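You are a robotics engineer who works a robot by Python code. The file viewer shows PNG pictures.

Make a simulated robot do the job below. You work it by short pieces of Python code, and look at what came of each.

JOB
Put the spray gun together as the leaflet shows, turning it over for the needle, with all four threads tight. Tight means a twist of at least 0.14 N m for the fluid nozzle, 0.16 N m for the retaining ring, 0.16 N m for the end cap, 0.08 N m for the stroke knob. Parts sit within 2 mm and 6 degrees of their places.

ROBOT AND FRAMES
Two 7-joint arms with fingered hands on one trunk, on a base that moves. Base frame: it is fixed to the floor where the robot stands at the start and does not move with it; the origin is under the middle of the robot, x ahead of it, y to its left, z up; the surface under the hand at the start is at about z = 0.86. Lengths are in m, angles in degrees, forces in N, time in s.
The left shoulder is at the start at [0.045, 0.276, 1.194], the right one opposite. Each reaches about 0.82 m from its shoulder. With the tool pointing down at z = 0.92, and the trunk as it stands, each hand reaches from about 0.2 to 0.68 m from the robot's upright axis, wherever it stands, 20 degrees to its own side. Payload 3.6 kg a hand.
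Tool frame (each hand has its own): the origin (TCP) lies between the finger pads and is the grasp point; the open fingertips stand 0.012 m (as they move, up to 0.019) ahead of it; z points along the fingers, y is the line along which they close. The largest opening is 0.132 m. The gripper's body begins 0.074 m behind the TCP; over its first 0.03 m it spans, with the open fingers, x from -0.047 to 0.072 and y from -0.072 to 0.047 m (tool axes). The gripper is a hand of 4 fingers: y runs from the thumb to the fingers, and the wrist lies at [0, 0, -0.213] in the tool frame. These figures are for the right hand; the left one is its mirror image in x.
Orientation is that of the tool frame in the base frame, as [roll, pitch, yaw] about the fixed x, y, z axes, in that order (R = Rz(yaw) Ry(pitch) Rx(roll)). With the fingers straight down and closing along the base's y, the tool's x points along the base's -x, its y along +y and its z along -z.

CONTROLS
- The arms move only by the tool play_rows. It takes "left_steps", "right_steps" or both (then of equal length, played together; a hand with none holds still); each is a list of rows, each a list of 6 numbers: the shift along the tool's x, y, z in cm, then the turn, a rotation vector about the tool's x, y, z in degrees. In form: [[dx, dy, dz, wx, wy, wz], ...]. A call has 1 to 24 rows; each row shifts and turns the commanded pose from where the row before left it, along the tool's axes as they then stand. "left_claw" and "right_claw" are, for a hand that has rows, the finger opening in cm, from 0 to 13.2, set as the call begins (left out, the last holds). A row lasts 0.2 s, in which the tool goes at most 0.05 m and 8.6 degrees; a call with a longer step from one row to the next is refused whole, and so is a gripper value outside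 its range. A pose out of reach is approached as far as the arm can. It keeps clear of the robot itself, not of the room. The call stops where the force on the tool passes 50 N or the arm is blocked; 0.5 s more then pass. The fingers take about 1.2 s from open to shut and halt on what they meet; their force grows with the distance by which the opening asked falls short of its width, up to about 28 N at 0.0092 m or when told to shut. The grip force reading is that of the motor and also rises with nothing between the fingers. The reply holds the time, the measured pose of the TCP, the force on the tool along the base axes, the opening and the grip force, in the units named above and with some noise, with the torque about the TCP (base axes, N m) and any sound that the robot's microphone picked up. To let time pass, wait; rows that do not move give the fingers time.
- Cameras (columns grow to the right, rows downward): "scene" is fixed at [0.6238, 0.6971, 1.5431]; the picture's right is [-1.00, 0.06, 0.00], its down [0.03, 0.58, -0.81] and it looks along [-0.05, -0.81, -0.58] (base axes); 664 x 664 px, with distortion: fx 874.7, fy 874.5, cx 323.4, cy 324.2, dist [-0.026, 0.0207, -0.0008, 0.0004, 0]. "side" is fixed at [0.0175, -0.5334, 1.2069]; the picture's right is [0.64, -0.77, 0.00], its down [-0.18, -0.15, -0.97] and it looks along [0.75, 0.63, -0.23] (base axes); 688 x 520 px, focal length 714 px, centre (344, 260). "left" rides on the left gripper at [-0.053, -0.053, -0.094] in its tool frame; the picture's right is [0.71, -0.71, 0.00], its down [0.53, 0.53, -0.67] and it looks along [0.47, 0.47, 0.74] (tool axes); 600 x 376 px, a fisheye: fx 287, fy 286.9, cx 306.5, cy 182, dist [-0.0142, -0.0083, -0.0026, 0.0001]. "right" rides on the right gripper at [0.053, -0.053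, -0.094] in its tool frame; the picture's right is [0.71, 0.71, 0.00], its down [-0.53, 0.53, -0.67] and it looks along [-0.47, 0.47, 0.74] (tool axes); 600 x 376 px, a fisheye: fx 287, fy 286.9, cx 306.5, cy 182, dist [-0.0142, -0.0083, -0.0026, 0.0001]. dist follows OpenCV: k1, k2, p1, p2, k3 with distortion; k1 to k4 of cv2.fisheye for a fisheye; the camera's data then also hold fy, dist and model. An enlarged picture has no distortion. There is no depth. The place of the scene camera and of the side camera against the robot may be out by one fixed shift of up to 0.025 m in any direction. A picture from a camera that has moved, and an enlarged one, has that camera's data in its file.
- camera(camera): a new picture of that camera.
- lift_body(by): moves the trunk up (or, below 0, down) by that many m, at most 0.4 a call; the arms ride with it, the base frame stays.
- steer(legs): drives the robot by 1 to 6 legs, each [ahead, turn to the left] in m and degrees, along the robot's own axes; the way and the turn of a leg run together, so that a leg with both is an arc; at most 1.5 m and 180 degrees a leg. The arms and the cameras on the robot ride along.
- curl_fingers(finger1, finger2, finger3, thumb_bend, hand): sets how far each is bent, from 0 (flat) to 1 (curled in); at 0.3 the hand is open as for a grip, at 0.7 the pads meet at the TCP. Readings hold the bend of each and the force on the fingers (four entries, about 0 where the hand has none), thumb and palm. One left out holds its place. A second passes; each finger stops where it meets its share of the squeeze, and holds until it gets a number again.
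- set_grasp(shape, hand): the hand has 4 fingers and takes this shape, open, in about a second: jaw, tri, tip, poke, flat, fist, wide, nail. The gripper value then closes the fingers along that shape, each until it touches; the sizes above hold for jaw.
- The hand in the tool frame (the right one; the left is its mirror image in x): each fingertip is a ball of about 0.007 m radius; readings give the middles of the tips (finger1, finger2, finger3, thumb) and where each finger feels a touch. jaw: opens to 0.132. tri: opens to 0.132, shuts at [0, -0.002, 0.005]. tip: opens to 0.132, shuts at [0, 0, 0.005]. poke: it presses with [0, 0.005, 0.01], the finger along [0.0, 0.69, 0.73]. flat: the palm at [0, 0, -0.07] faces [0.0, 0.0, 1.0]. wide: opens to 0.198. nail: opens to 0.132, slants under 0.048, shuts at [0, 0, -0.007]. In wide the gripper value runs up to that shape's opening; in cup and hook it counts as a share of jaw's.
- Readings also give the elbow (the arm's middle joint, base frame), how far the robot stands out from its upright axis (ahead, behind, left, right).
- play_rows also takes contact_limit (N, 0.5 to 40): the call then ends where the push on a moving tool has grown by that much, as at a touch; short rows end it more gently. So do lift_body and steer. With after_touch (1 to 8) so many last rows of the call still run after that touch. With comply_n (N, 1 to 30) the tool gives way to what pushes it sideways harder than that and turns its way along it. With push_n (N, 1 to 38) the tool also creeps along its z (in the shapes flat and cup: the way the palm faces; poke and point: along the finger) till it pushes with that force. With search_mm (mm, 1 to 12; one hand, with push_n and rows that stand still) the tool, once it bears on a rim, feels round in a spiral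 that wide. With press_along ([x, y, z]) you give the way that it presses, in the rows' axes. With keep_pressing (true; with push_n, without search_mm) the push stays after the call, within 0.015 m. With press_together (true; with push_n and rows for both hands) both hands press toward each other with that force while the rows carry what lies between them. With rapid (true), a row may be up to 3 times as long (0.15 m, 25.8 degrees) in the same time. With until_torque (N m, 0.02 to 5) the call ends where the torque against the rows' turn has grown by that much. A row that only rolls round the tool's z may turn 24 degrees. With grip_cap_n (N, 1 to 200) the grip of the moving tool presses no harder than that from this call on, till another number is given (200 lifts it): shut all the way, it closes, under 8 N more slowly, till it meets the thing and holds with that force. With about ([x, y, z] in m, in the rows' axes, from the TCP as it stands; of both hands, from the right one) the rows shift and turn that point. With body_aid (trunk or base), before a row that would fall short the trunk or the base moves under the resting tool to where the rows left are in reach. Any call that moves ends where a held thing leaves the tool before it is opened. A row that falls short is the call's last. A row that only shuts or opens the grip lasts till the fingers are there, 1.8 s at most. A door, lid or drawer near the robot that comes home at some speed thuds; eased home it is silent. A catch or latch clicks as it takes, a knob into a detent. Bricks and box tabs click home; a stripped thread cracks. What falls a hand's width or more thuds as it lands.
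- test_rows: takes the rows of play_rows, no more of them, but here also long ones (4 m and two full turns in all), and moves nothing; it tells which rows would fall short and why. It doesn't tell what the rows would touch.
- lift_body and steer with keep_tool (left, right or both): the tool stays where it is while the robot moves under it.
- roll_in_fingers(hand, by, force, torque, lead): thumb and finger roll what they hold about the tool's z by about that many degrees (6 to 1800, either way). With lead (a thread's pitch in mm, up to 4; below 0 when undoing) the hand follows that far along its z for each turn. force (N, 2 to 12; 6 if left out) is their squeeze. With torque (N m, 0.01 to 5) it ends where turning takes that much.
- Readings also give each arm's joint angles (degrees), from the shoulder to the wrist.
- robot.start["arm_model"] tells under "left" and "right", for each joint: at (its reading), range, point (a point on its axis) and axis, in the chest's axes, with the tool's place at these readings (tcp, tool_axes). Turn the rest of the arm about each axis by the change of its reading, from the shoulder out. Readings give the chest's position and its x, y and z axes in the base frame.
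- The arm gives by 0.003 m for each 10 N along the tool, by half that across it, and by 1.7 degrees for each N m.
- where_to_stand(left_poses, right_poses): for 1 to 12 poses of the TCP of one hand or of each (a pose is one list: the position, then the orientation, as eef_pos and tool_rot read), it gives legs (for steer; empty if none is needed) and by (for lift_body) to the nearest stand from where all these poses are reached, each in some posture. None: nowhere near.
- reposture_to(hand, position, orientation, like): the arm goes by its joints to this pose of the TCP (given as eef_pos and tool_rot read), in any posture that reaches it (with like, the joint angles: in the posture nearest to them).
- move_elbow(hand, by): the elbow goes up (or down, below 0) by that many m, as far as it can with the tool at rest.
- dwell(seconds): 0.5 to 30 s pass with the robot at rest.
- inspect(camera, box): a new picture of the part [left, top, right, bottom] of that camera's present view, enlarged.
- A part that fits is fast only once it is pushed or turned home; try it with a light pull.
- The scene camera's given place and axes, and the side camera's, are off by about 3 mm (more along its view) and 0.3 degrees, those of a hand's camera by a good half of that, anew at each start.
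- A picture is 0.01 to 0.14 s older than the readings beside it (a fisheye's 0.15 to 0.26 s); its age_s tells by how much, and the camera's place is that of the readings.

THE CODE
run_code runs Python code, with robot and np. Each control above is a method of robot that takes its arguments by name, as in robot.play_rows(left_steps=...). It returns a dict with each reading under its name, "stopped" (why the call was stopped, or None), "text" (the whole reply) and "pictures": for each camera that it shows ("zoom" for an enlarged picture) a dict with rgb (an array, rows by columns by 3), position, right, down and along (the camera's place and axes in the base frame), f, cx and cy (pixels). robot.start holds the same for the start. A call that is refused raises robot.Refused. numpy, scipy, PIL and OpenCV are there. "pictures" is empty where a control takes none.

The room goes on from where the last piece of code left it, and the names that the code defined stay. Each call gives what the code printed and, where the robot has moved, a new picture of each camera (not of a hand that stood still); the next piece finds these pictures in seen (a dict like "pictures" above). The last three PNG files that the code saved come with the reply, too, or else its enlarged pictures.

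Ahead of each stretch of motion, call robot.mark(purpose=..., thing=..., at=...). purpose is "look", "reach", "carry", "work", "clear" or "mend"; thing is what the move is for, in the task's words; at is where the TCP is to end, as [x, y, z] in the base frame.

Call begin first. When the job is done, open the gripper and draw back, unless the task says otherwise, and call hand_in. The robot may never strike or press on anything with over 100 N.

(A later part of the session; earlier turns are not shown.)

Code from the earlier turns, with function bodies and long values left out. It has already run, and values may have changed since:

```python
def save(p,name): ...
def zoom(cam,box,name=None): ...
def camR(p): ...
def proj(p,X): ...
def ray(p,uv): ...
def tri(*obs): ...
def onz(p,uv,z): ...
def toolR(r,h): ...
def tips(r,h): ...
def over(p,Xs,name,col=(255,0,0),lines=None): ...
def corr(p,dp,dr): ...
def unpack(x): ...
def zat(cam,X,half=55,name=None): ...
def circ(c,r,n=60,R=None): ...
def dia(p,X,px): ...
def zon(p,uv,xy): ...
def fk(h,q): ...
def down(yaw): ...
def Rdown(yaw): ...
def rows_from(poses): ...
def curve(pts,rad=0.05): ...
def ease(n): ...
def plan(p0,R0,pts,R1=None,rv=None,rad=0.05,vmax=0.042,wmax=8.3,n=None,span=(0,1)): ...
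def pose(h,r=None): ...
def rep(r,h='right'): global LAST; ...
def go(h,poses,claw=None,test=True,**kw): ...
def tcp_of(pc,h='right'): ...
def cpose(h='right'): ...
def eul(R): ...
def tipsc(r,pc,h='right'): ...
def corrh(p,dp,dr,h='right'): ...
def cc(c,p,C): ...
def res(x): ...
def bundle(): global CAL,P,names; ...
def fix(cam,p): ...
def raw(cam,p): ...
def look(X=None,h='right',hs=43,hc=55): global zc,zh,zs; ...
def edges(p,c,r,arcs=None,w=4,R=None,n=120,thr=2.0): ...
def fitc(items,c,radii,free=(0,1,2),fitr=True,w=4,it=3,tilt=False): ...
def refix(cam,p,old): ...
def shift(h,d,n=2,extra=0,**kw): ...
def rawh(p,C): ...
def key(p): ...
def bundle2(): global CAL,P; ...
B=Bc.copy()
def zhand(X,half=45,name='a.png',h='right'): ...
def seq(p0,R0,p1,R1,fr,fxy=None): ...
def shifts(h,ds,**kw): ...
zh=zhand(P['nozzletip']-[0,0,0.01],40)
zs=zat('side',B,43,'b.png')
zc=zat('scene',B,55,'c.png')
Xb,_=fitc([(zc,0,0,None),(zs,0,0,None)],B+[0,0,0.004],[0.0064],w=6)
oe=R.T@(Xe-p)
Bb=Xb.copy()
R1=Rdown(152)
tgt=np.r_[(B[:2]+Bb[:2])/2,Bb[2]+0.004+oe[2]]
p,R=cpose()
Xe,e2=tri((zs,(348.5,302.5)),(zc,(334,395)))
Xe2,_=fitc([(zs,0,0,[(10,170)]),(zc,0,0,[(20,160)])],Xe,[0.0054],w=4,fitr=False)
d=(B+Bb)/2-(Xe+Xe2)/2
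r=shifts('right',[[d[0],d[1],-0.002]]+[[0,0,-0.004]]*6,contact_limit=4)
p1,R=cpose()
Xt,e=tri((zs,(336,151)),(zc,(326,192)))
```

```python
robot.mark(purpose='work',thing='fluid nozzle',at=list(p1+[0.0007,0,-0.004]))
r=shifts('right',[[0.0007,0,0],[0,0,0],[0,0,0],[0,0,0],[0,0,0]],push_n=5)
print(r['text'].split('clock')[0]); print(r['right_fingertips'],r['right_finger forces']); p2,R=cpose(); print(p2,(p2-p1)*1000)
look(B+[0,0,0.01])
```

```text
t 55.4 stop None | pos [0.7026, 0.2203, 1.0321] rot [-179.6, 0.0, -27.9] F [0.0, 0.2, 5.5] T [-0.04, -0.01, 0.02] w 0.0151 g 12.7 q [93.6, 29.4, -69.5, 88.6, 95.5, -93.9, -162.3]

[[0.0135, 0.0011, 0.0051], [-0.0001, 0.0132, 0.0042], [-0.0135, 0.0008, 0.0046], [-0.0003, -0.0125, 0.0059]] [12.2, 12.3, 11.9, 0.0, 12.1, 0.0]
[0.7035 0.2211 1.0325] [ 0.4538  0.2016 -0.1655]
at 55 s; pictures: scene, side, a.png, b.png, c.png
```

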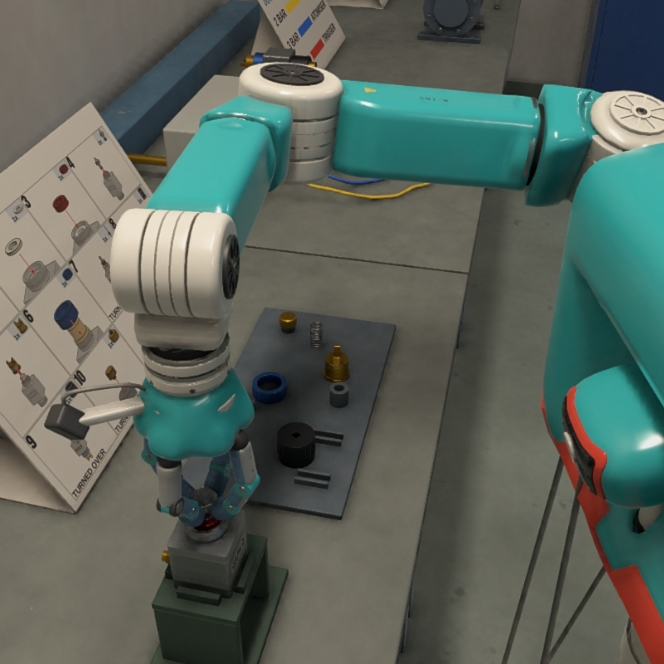

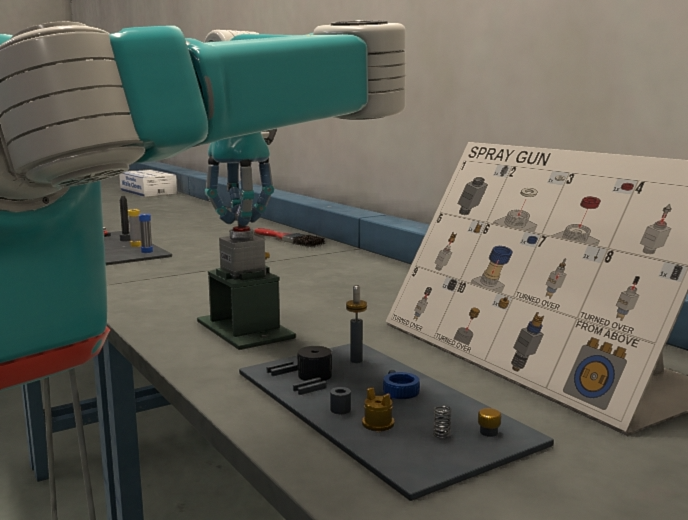

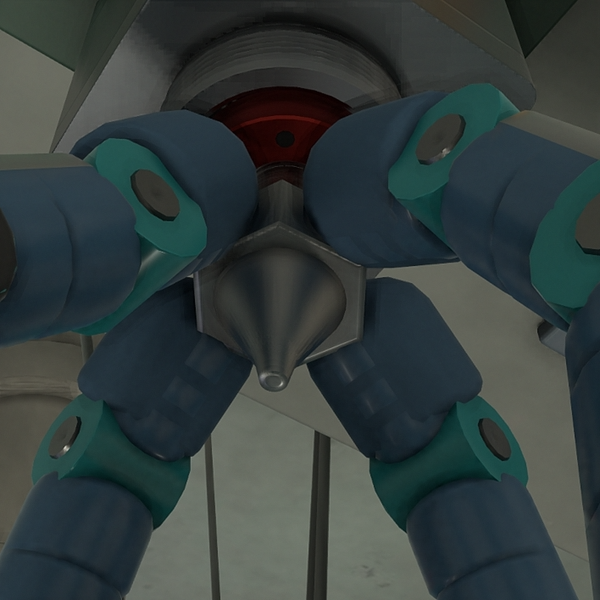

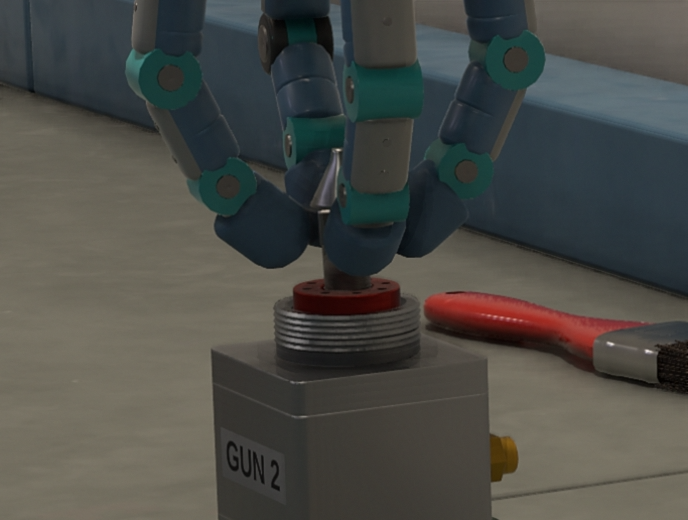

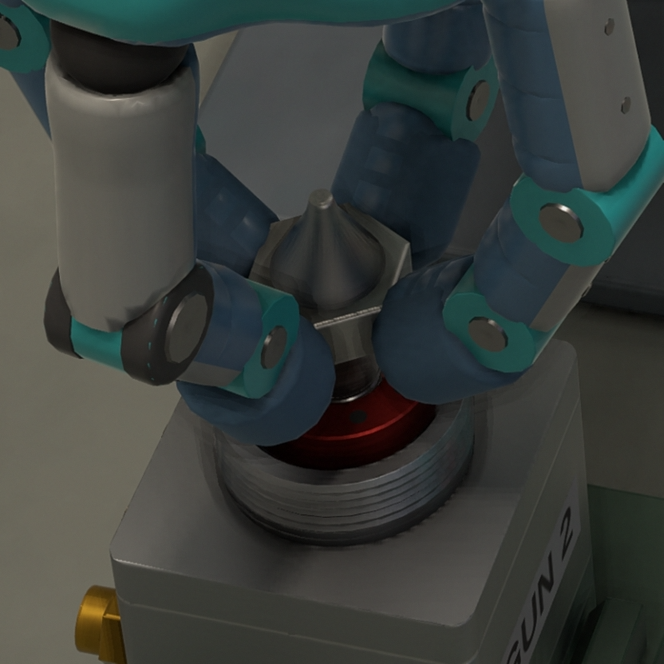

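```python
def turn(h,deg,step=20,**kw):
    n=int(np.ceil(abs(deg)/step)); rows=[[0,0,0,0,0,deg/n]]*n
    r=rep(robot.play_rows(**{h+'_steps':rows},**kw),h); t=r['text'].split('clock')[0].strip()
    if t: print(t)
    return r
r=turn('right',180,18,push_n=4,until_torque=0.12)
print(r['right_fingertips'],r['right_finger forces']); p3,R=cpose(); print(p3,(p3-p2)*1000)
look(B+[0,0,0.01])
```

```text
t 57.9 stop None | pos [0.7032, 0.2198, 1.0242] rot [179.9, 0.2, 152.3] F [-2.5, -1.1, 3.6] T [-0.02, -0.01, 0.02] w 0.0151 g 11.8 q [93.6, 29.3, -71.0, 88.6, 95.5, -92.8, 17.7]
[[0.0135, 0.0011, 0.0051], [-0.0001, 0.0132, 0.0042], [-0.0135, 0.0008, 0.0046], [-0.0003, -0.0125, 0.0059]] [12.2, 11.6, 11.7, 0.0, 12.8, 0.0]
[0.7021 0.2206 1.0244] [-1.4074 -0.4567 -8.0918]
at 58 s; pictures: scene, right, side, a.png, b.png, c.png
```

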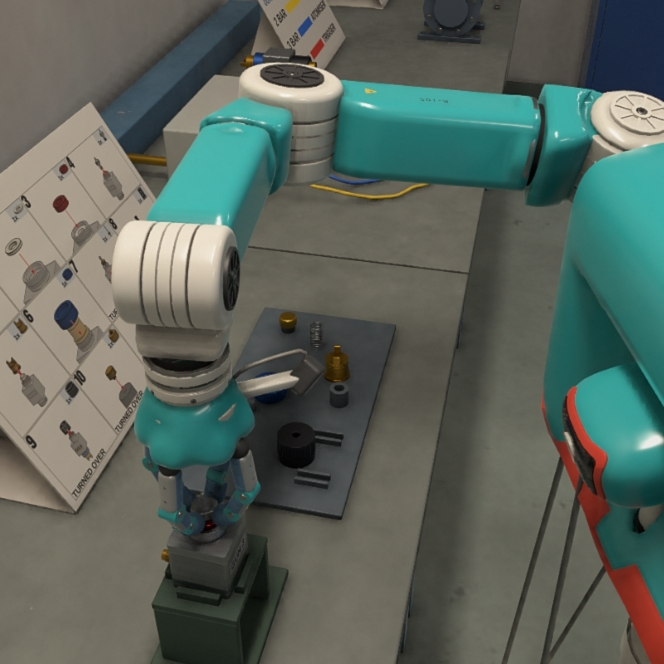

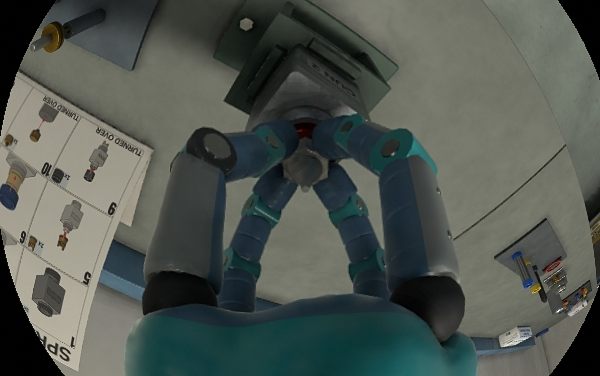

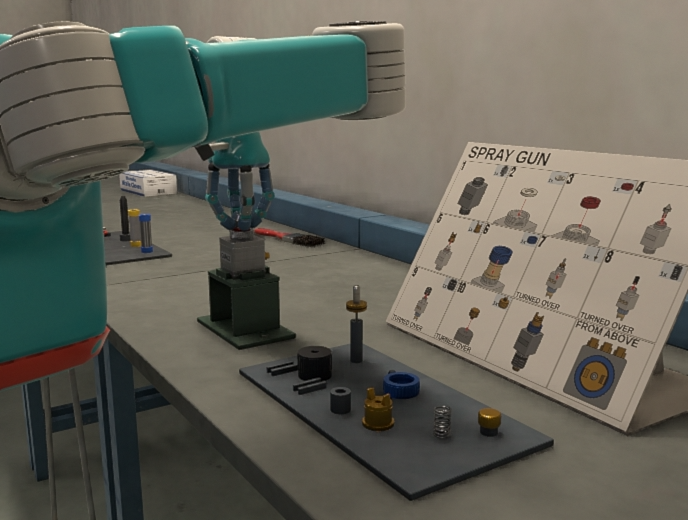

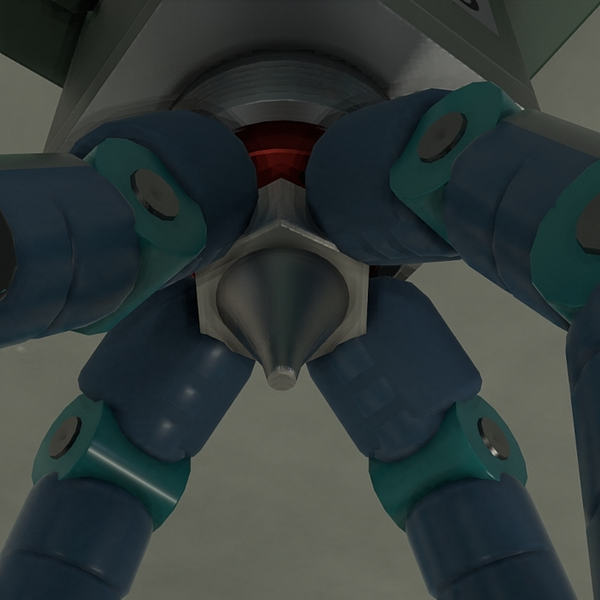

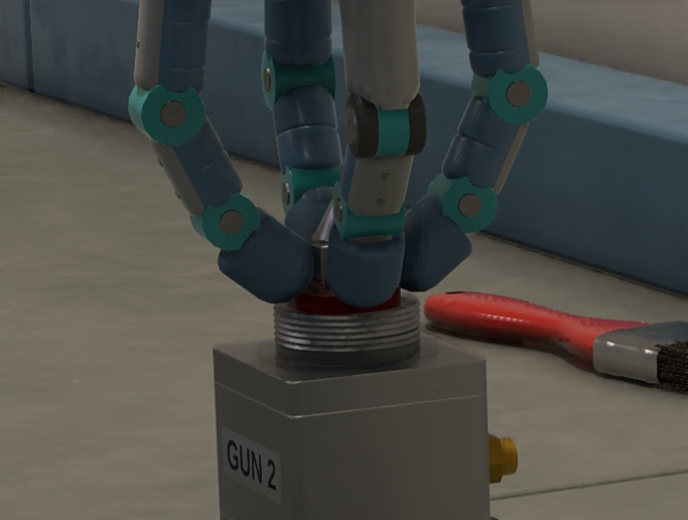

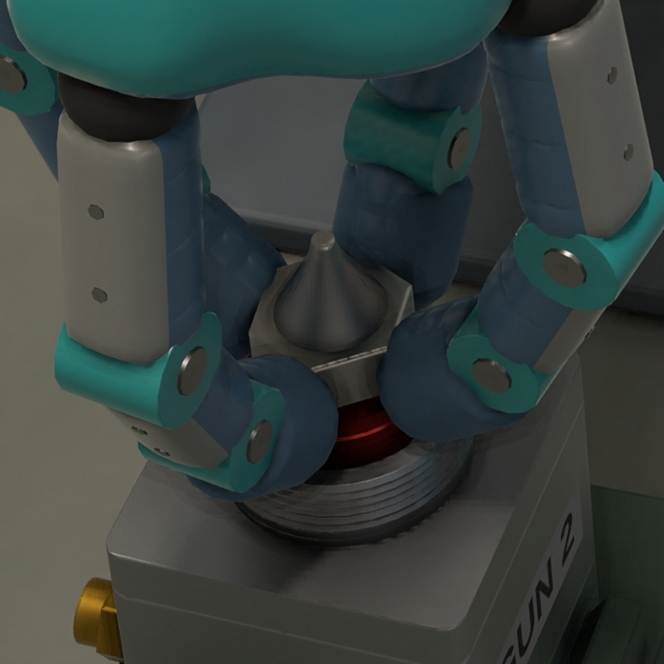

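```python
z1=zon(zc,(322,239),B); print('tip above rim',(z1-B[2])*1000)
r=turn('right',150,19,push_n=3,until_torque=0.12)
print(r['right_fingertips'],r['right_finger forces'],r.get('right_touch')); p4,R=cpose(); print(p4,(p4-p3)*1000)
look(B+[0,0,0.01])
```

```text
tip above rim 28.13486871936299
t 60.0 stop None | pos [0.7028, 0.2187, 1.024] rot [-179.7, 0.4, 2.2] F [-2.0, 2.2, 1.6] T [0.01, 0.02, 0.03] w 0.0151 g 12.1 q [94.5, 29.7, -72.3, 88.5, 96.9, -91.4, 167.3]
[[0.0135, 0.0011, 0.0051], [-0.0001, 0.0132, 0.0042], [-0.0135, 0.0008, 0.0046], [-0.0003, -0.0125, 0.0059]] [11.8, 11.5, 12.4, 0.0, 12.8, 0.0] [[0.0104, 0.0008, 0.005], [0.0015, 0.0102, 0.0049], [-0.0102, -0.0012, 0.0048], [-0.0001, -0.0105, 0.0053]]
[0.704  0.22   1.0249] [ 1.9516 -0.6423  0.5149]
at 60 s; pictures: scene, right, side, a.png, b.png, c.png
```

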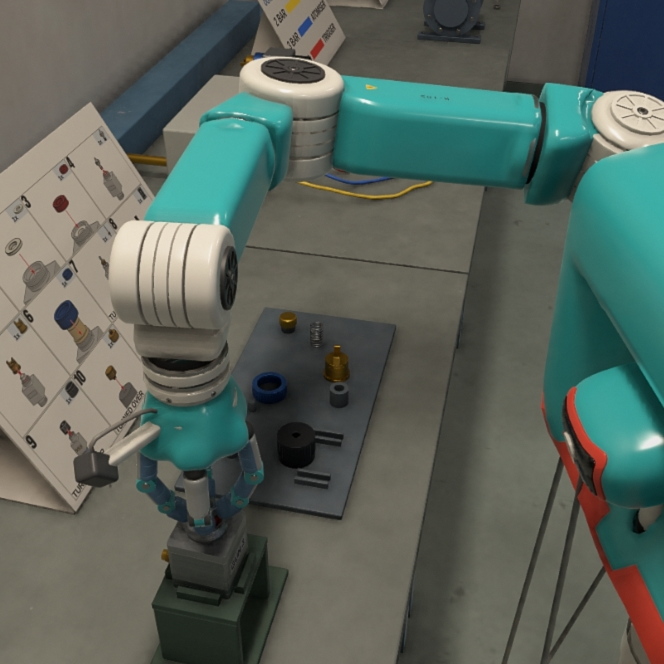

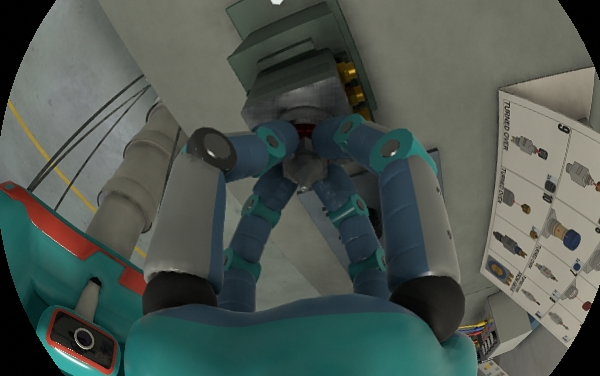

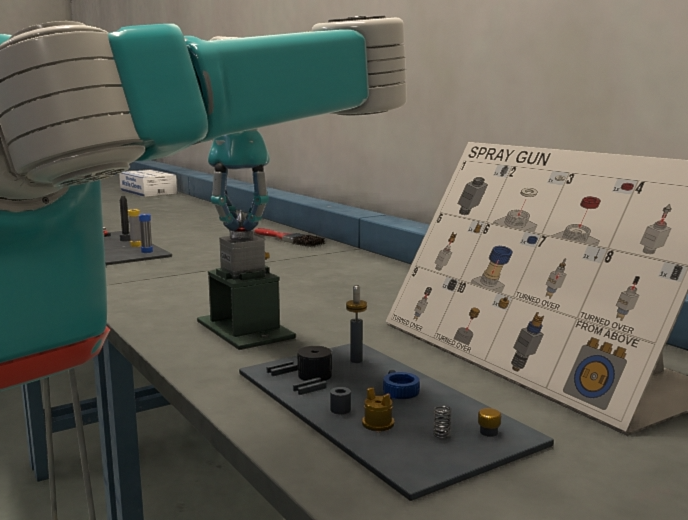

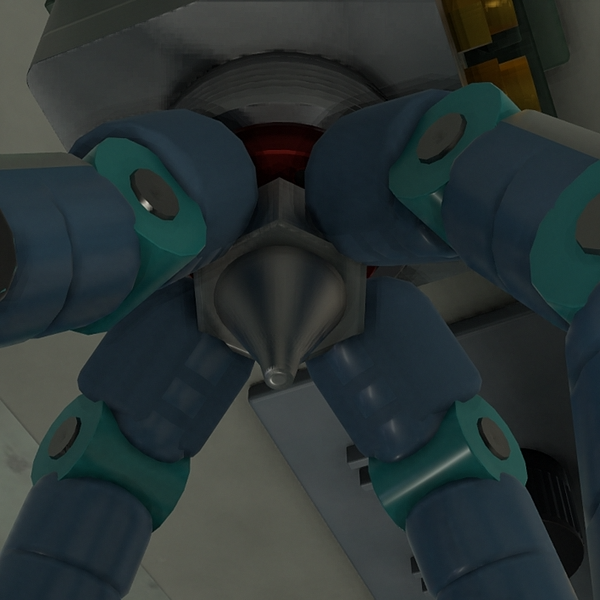

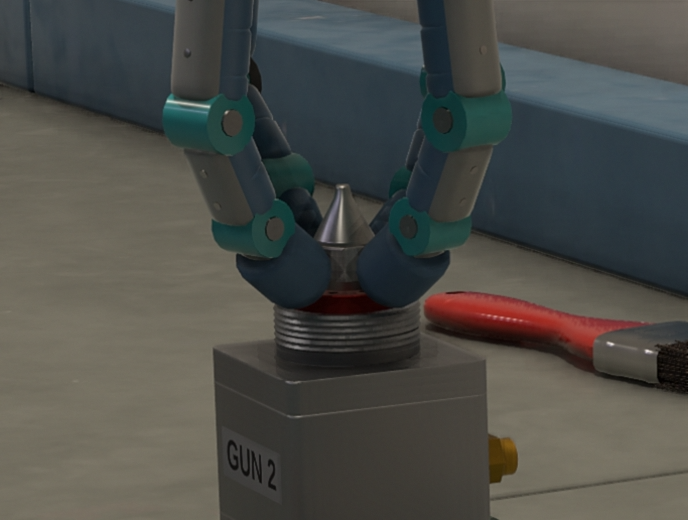

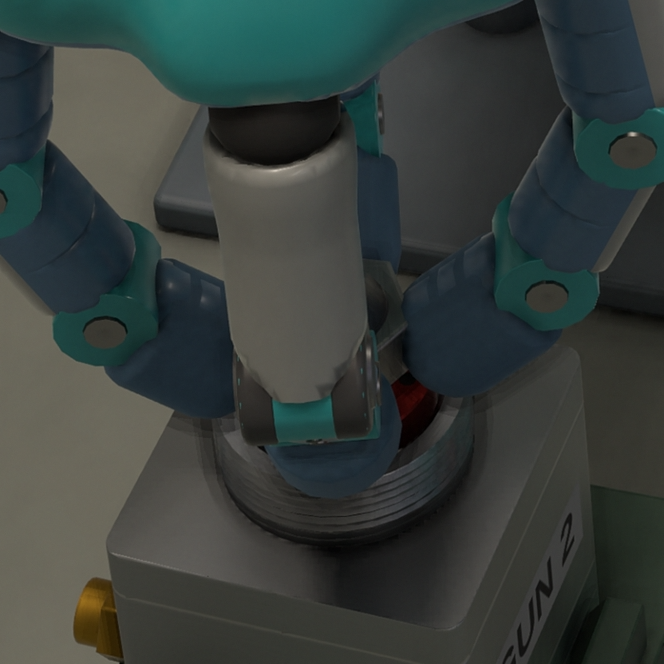

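```python
print('tip above rim',(zon(zs,(342,185),B)-B[2])*1000)
def unwind(h,deg,claw,dz=0.0,dxy=(0,0)):
    _,R=pose(h); n=int(np.ceil(abs(deg)/23.9)); d=R.T@np.array([dxy[0],dxy[1],0])*100
    rows=[[0]*6,[float(d[0]),float(d[1]),0,0,0,0]]+[[0,0,-dz*100/n,0,0,-deg/n]]*n
    return rep(robot.play_rows(**{h+'_steps':rows,h+'_claw':claw}),h)
robot.mark(purpose='work',thing='fluid nozzle',at=[B[0],B[1],1.025])
r=unwind('right',330,3.0,dz=0.0015)
p5,R=cpose(); print(p5); look(B+[0,0,0.01])
```

```text
tip above rim 27.771955814377193
t 64.5 stop None | pos [0.7027, 0.2197, 1.0252] rot [179.9, -0.2, -27.7] F [0.1, -0.2, -0.2] T [-0.01, 0.0, -0.01] w 0.0296 g 0.3 q [90.2, 27.9, -65.5, 88.7, 91.8, -97.4, -162.0]
[0.7037 0.2209 1.0251]
at 65 s; pictures: scene, right, side, a.png, b.png, c.png
```

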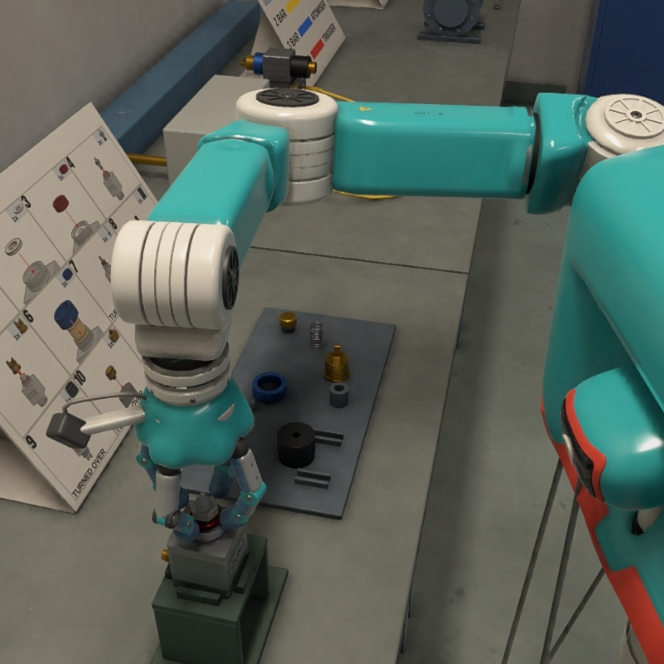

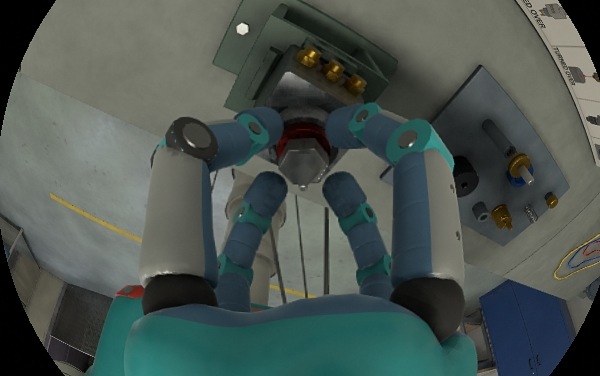

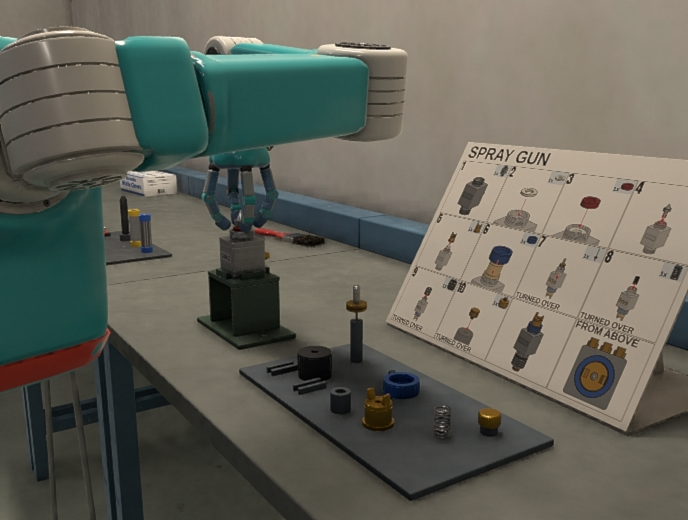

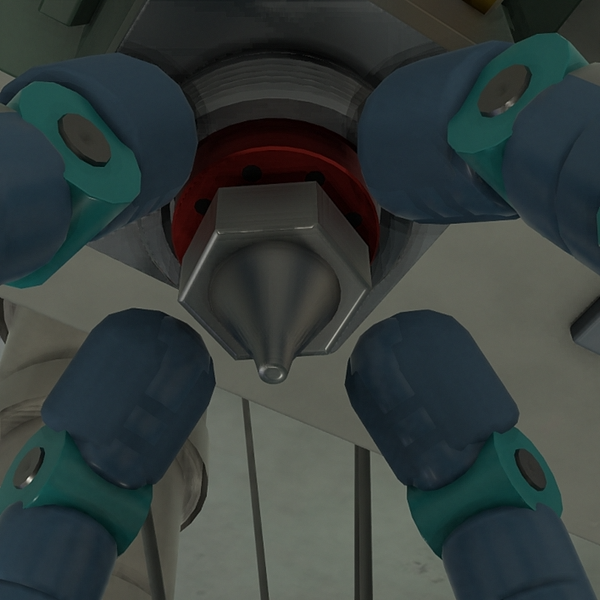

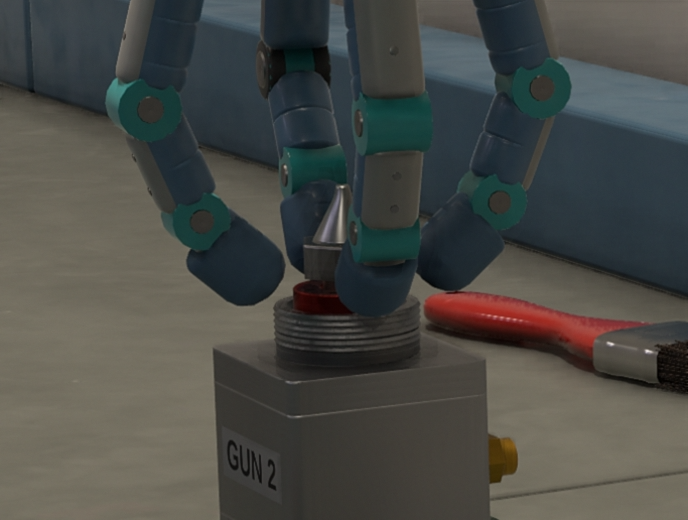

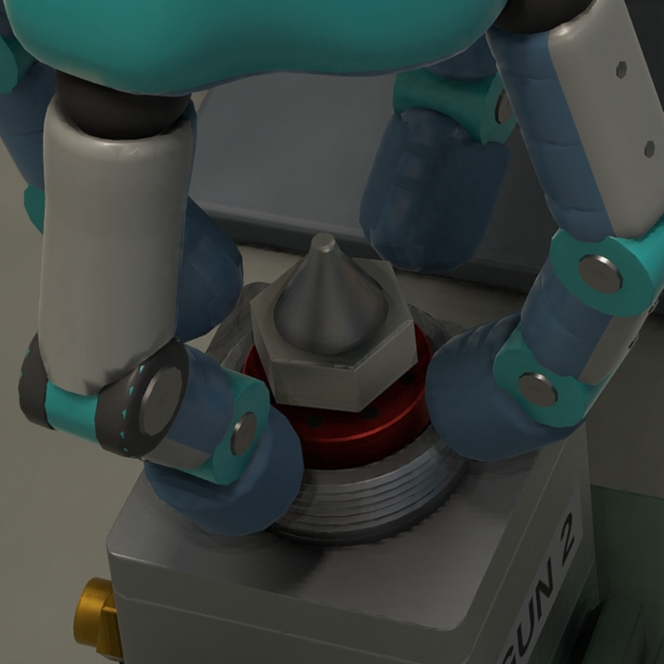

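```python
def grip(h,cap,d=(0,0,0)):
    r=rep(robot.play_rows(**{h+'_steps':[[d[0]*100,d[1]*100,d[2]*100,0,0,0]],h+'_claw':0},grip_cap_n=cap),h); print('   ff',r[h+'_finger forces'],r[h+'_fingertips']); return r
r=grip('right',10,(-0.0005,-0.0004,-0.0005))
r=turn('right',330,22,push_n=3,until_torque=0.12)
print(r['right_fingertips'],r['right_finger forces']); p6,R=cpose(); print(p6,(p6-p5)*1000)
look(B+[0,0,0.01])
```

```text
t 65.7 stop None | pos [0.7022, 0.2208, 1.0245] rot [-180.0, 0.1, -27.9] F [-0.8, 0.6, 0.0] T [0.01, 0.0, 0.01] w 0.0147 g 10.1 q [90.3, 27.8, -65.6, 88.4, 91.8, -97.4, -161.9]
   ff [6.2, 6.8, 6.1, 0.0, 8.4, 0.0] [[0.0137, -0.0003, 0.0046], [0.0009, 0.0148, 0.0053], [-0.0139, -0.0009, 0.0048], [0.0, -0.0142, 0.0055]]
t 69.4 stop None | pos [0.7017, 0.2186, 1.0237] rot [-179.7, 0.0, 2.0] F [0.3, -0.4, 3.5] T [0.0, 0.0, 0.05] w 0.0151 g 9.6 q [86.6, 26.0, -60.5, 88.4, 87.8, -101.5, 168.0]
[[0.0137, -0.0003, 0.0046], [0.0003, 0.0137, 0.005], [-0.0139, -0.0009, 0.0048], [0.0004, -0.0135, 0.0046]] [11.5, 12.3, 11.6, 0.0, 10.6, 0.1]
[0.7033 0.2207 1.0236] [-0.3608 -0.1827 -1.4677]
at 69 s; pictures: scene, right, side, a.png, b.png, c.png
```

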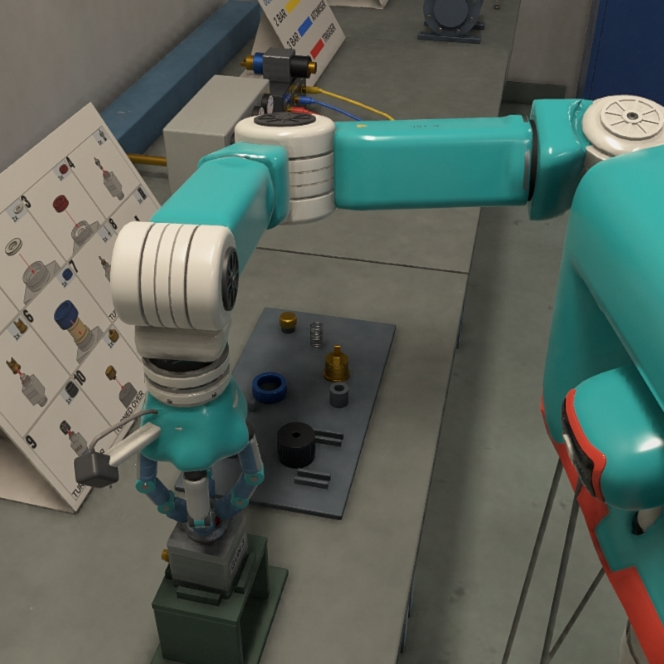

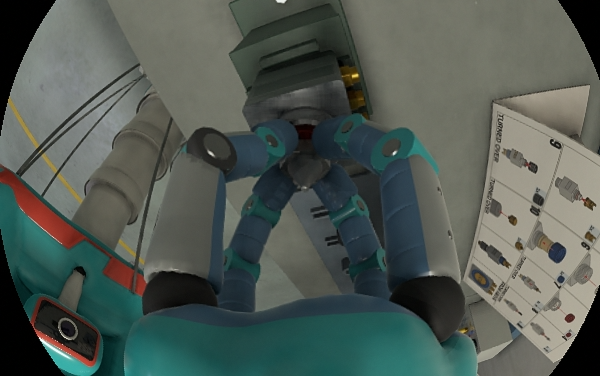

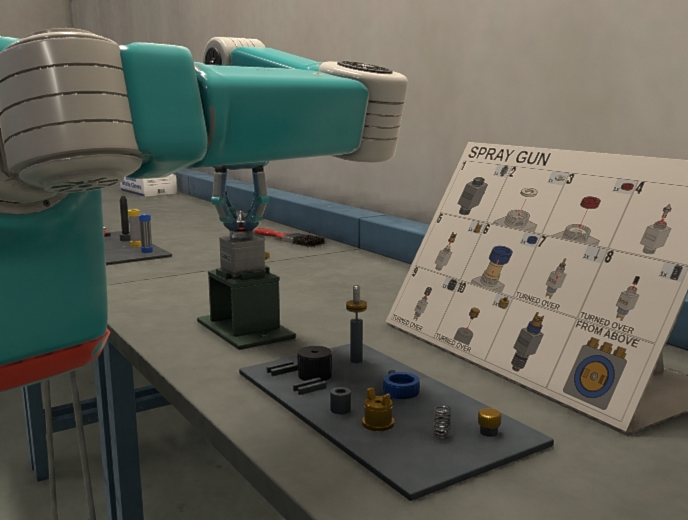

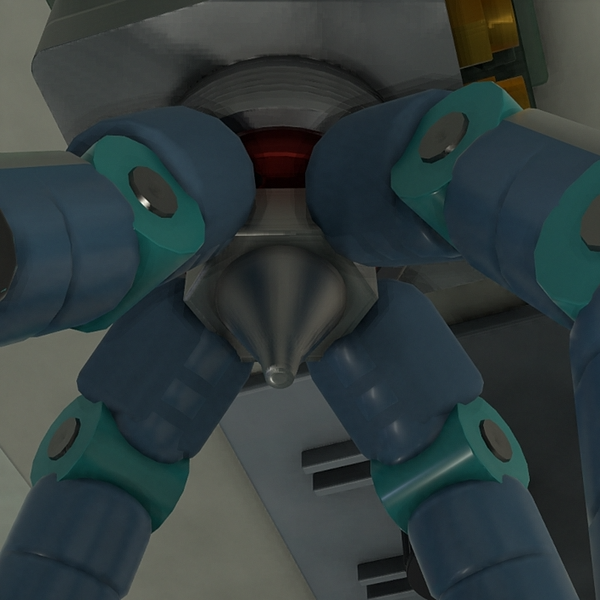

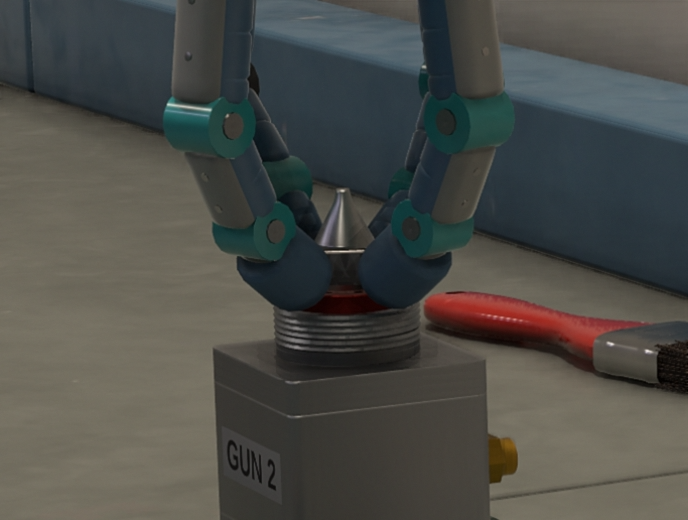

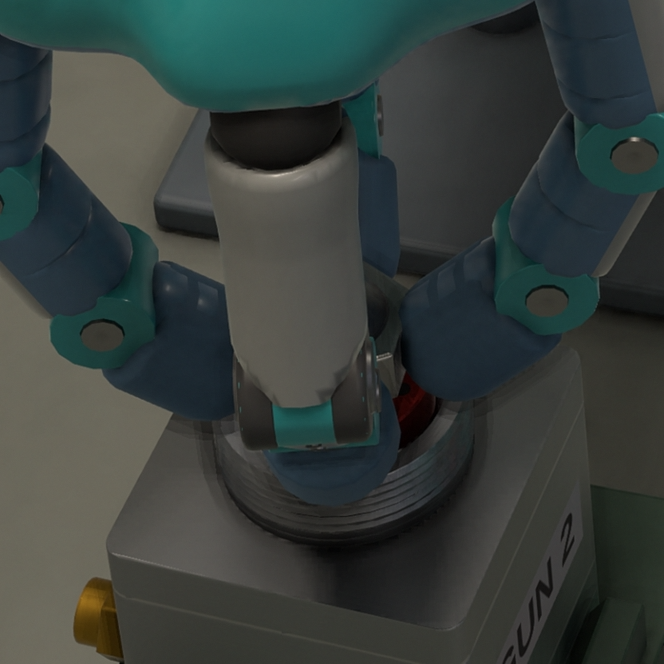

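```python
print('tip above rim',(zon(zs,(343,189),B)-B[2])*1000)
r=unwind('right',330,3.0,dz=0.0010)
p5,R=cpose(); print(p5); zs=zat('side',B+[0,0,0.01],43,'a.png')
r=grip('right',10)
r=turn('right',330,22,push_n=2.5,until_torque=0.12)
print(r['right_fingertips'],r['right_finger forces']); p6,R=cpose(); print(p6,(p6-p5)*1000)
zs=zat('side',B+[0,0,0.01],43,'b.png'); zh=fix('right',zoom('right',[235,105,385,235],'c.png'))
```

```text
tip above rim 26.824081939587295
t 74.7 stop None | pos [0.7022, 0.2199, 1.0238] rot [180.0, 0.1, -27.7] F [0.0, -0.4, -0.6] T [0.01, 0.03, -0.01] w 0.0297 g 0.1 q [88.2, 26.7, -62.2, 88.3, 89.5, -100.3, -162.2]
[0.7032 0.2198 1.0251]
t 76.0 stop None | pos [0.702, 0.2198, 1.0234] rot [180.0, 0.0, -27.9] F [-0.5, -0.7, 1.4] T [0.02, 0.0, 0.02] w 0.0156 g 7.0 q [88.1, 26.7, -62.2, 88.4, 89.4, -100.3, -161.9]
   ff [6.2, 7.4, 6.4, 0.0, 7.0, 0.0] [[0.0141, -0.0004, 0.0052], [-0.0007, 0.0151, 0.0051], [-0.0153, -0.0001, 0.0052], [-0.0001, -0.0137, 0.0044]]
t 79.8 stop None | pos [0.7017, 0.2197, 1.0234] rot [-180.0, 0.2, 2.3] F [1.6, 0.1, 2.3] T [-0.04, 0.01, 0.1] w 0.0156 g 10.5 q [81.1, 21.9, -51.6, 88.0, 80.6, -109.6, 167.1]
[[0.0141, -0.0004, 0.0052], [-0.0002, 0.014, 0.005], [-0.0139, 0.0003, 0.0048], [-0.0001, -0.0137, 0.0044]] [8.8, 13.8, 11.7, 0.0, 11.8, 0.1]
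[0.7024 0.2204 1.0243] [-0.8495  0.6183 -0.8252]
at 80 s; pictures: scene, side, a.png, b.png, c.png
```

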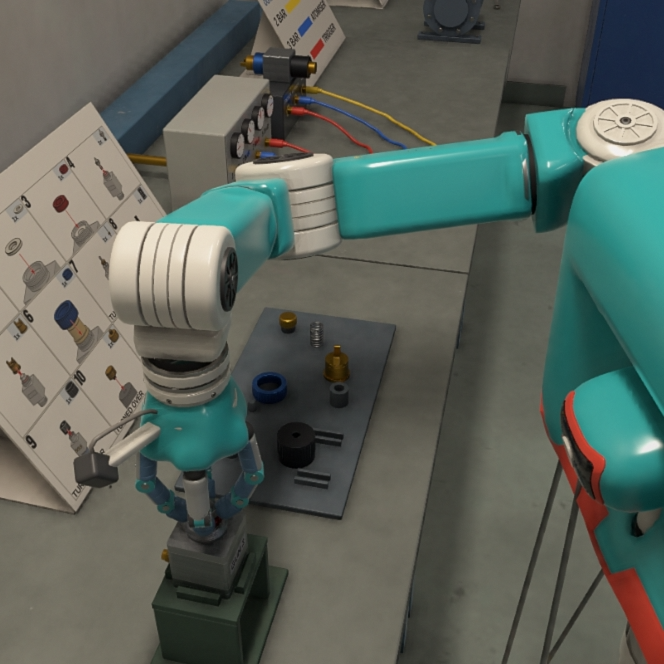

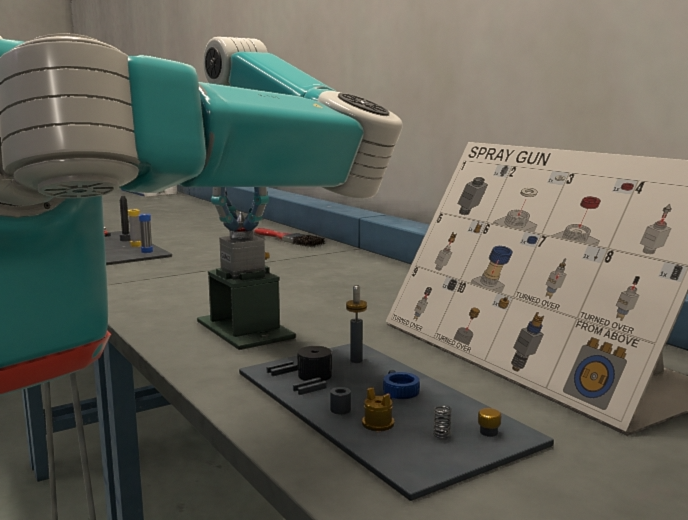

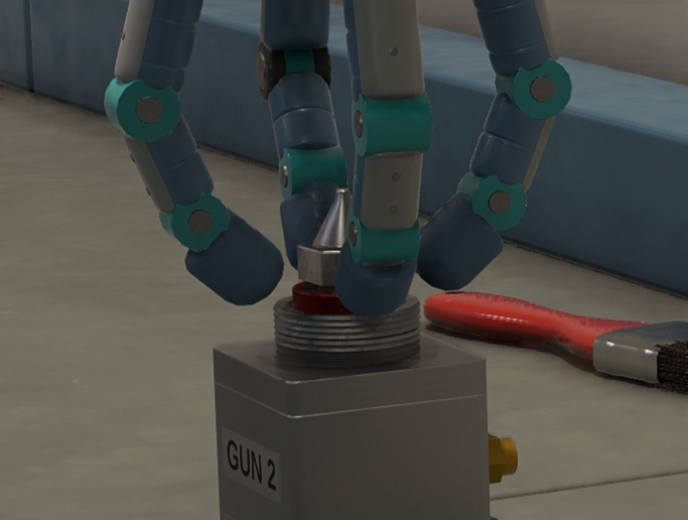

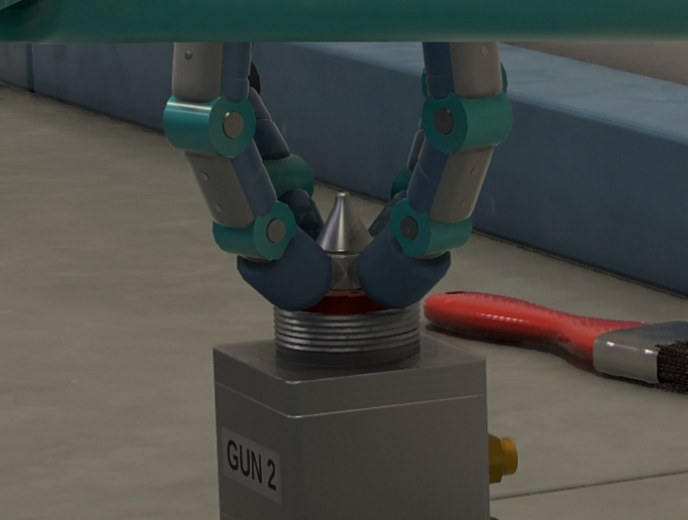

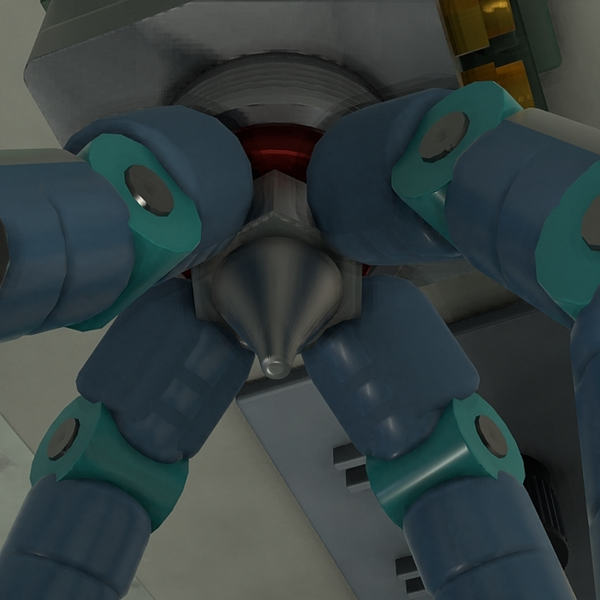

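```python
r=unwind('right',330,3.0,dz=0.0015,dxy=(0.0004,0))
r=rep(robot.move_elbow(hand='right',by=0.11)); print(r['right_elbow'])
p5,R=cpose(); print(p5,eul(R)); look(B+[0,0,0.01]); print(r['right_finger forces'])
```

```text
t 84.3 stop None | pos [0.702, 0.22, 1.0235] rot [179.9, 0.2, -27.5] F [0.3, -0.6, -0.3] T [-0.02, 0.03, -0.01] w 0.0298 g 0.1 q [89.0, 27.1, -63.7, 88.1, 90.6, -99.0, -162.6]
t 85.7 stop None | pos [0.7019, 0.2204, 1.0235] rot [180.0, 0.3, -27.7] F [0.0, -1.1, -0.1] T [-0.01, 0.02, -0.01] w 0.0298 g 0.1 q [109.8, 31.5, -93.4, 88.5, 112.9, -75.2, -167.0]
[0.6063, -0.0448, 1.2971]
[0.7041 0.2209 1.0248] [-179.9786    0.2928  -27.6383]
[0.1, 0.1, 0.0, 0.0, 0.1, 0.0]
at 86 s; pictures: scene, right, side, a.png, b.png, c.png
```

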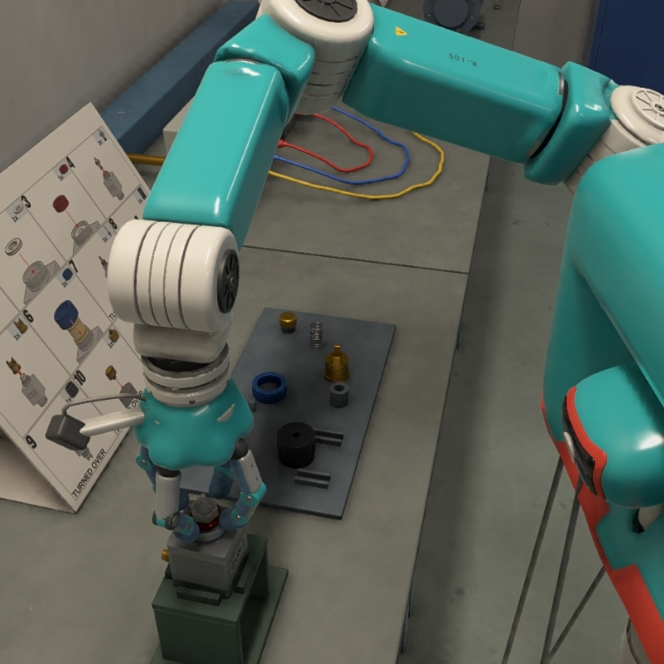

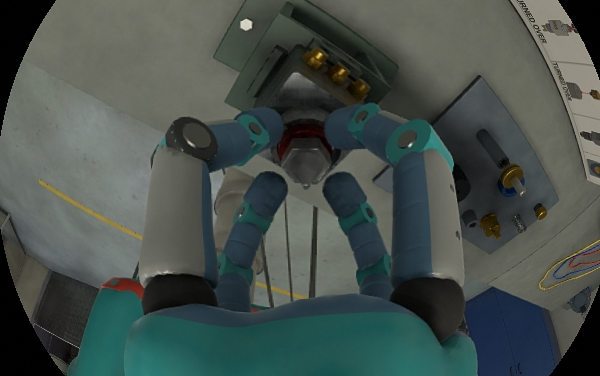

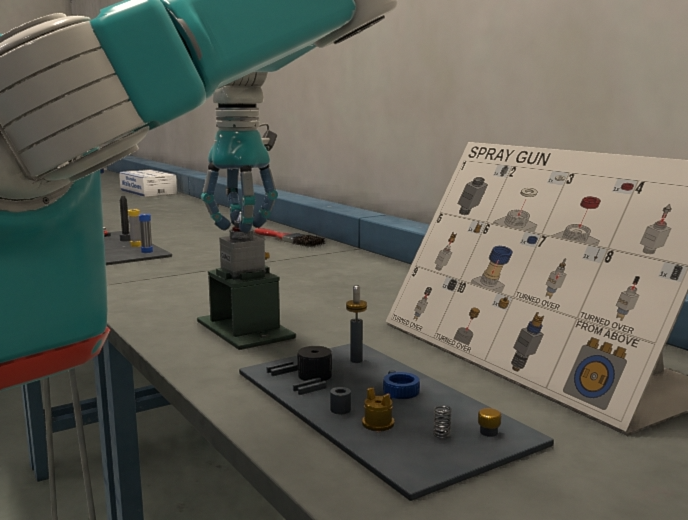

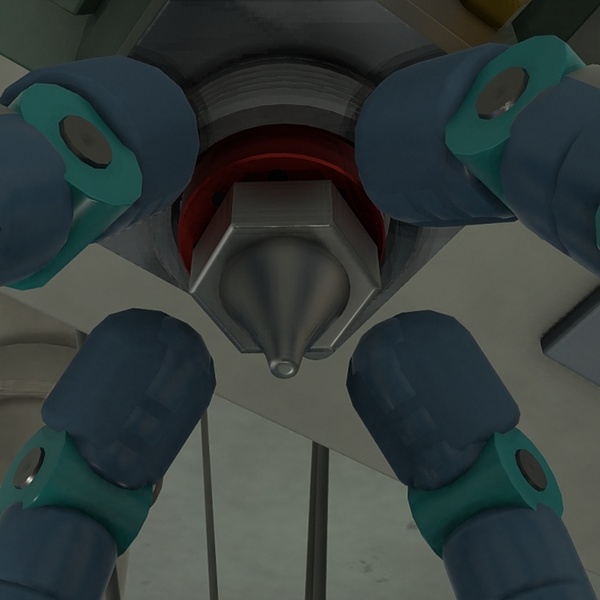

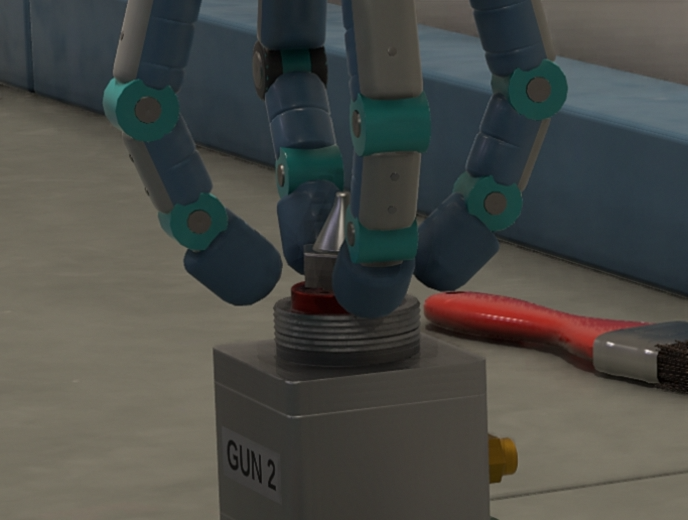

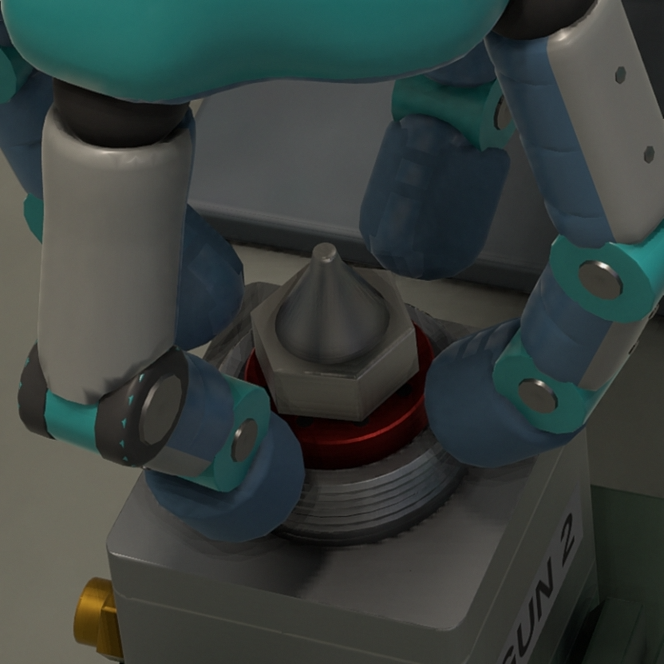

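```python
r=grip('right',11,(0.0002,0,-0.0008))
r=turn('right',330,14,until_torque=0.10)
print(r['right_fingertips'],r['right_finger forces']); p6,R=cpose(); print(p6,(p6-p5)*1000)
zs=zat('side',B+[0,0,0.01],43,'b.png'); zh=fix('right',zoom('right',[235,105,385,235],'a.png'))
```

```text
t 87.0 stop None | pos [0.7031, 0.221, 1.0244] rot [179.9, 0.3, -27.7] F [0.1, -0.4, 0.9] T [0.0, -0.04, -0.01] w 0.0156 g 7.2 q [109.7, 31.5, -93.2, 88.3, 112.9, -75.5, -167.2]
   ff [7.5, 8.2, 7.8, 0.0, 7.6, 0.0] [[0.0136, 0.0007, 0.0045], [0.0003, 0.0146, 0.005], [-0.0141, 0.0, 0.0046], [0.0004, -0.0128, 0.005]]
t 92.2 stop None | pos [0.7026, 0.221, 1.0239] rot [180.0, 0.3, 2.0] F [-1.3, -0.1, 0.2] T [-0.01, 0.03, 0.02] w 0.0162 g 10.9 q [129.3, 25.2, -120.9, 87.9, 140.5, -57.2, 148.2]
[[0.0136, 0.0007, 0.0045], [0.0003, 0.0146, 0.005], [-0.0141, 0.0, 0.0046], [-0.0002, -0.0145, 0.0048]] [9.3, 10.5, 12.3, 0.1, 10.1, 0.0]
[0.7047 0.2213 1.0244] [ 0.5537  0.4196 -0.3073]
at 92 s; pictures: scene, right, side, b.png, a.png
```

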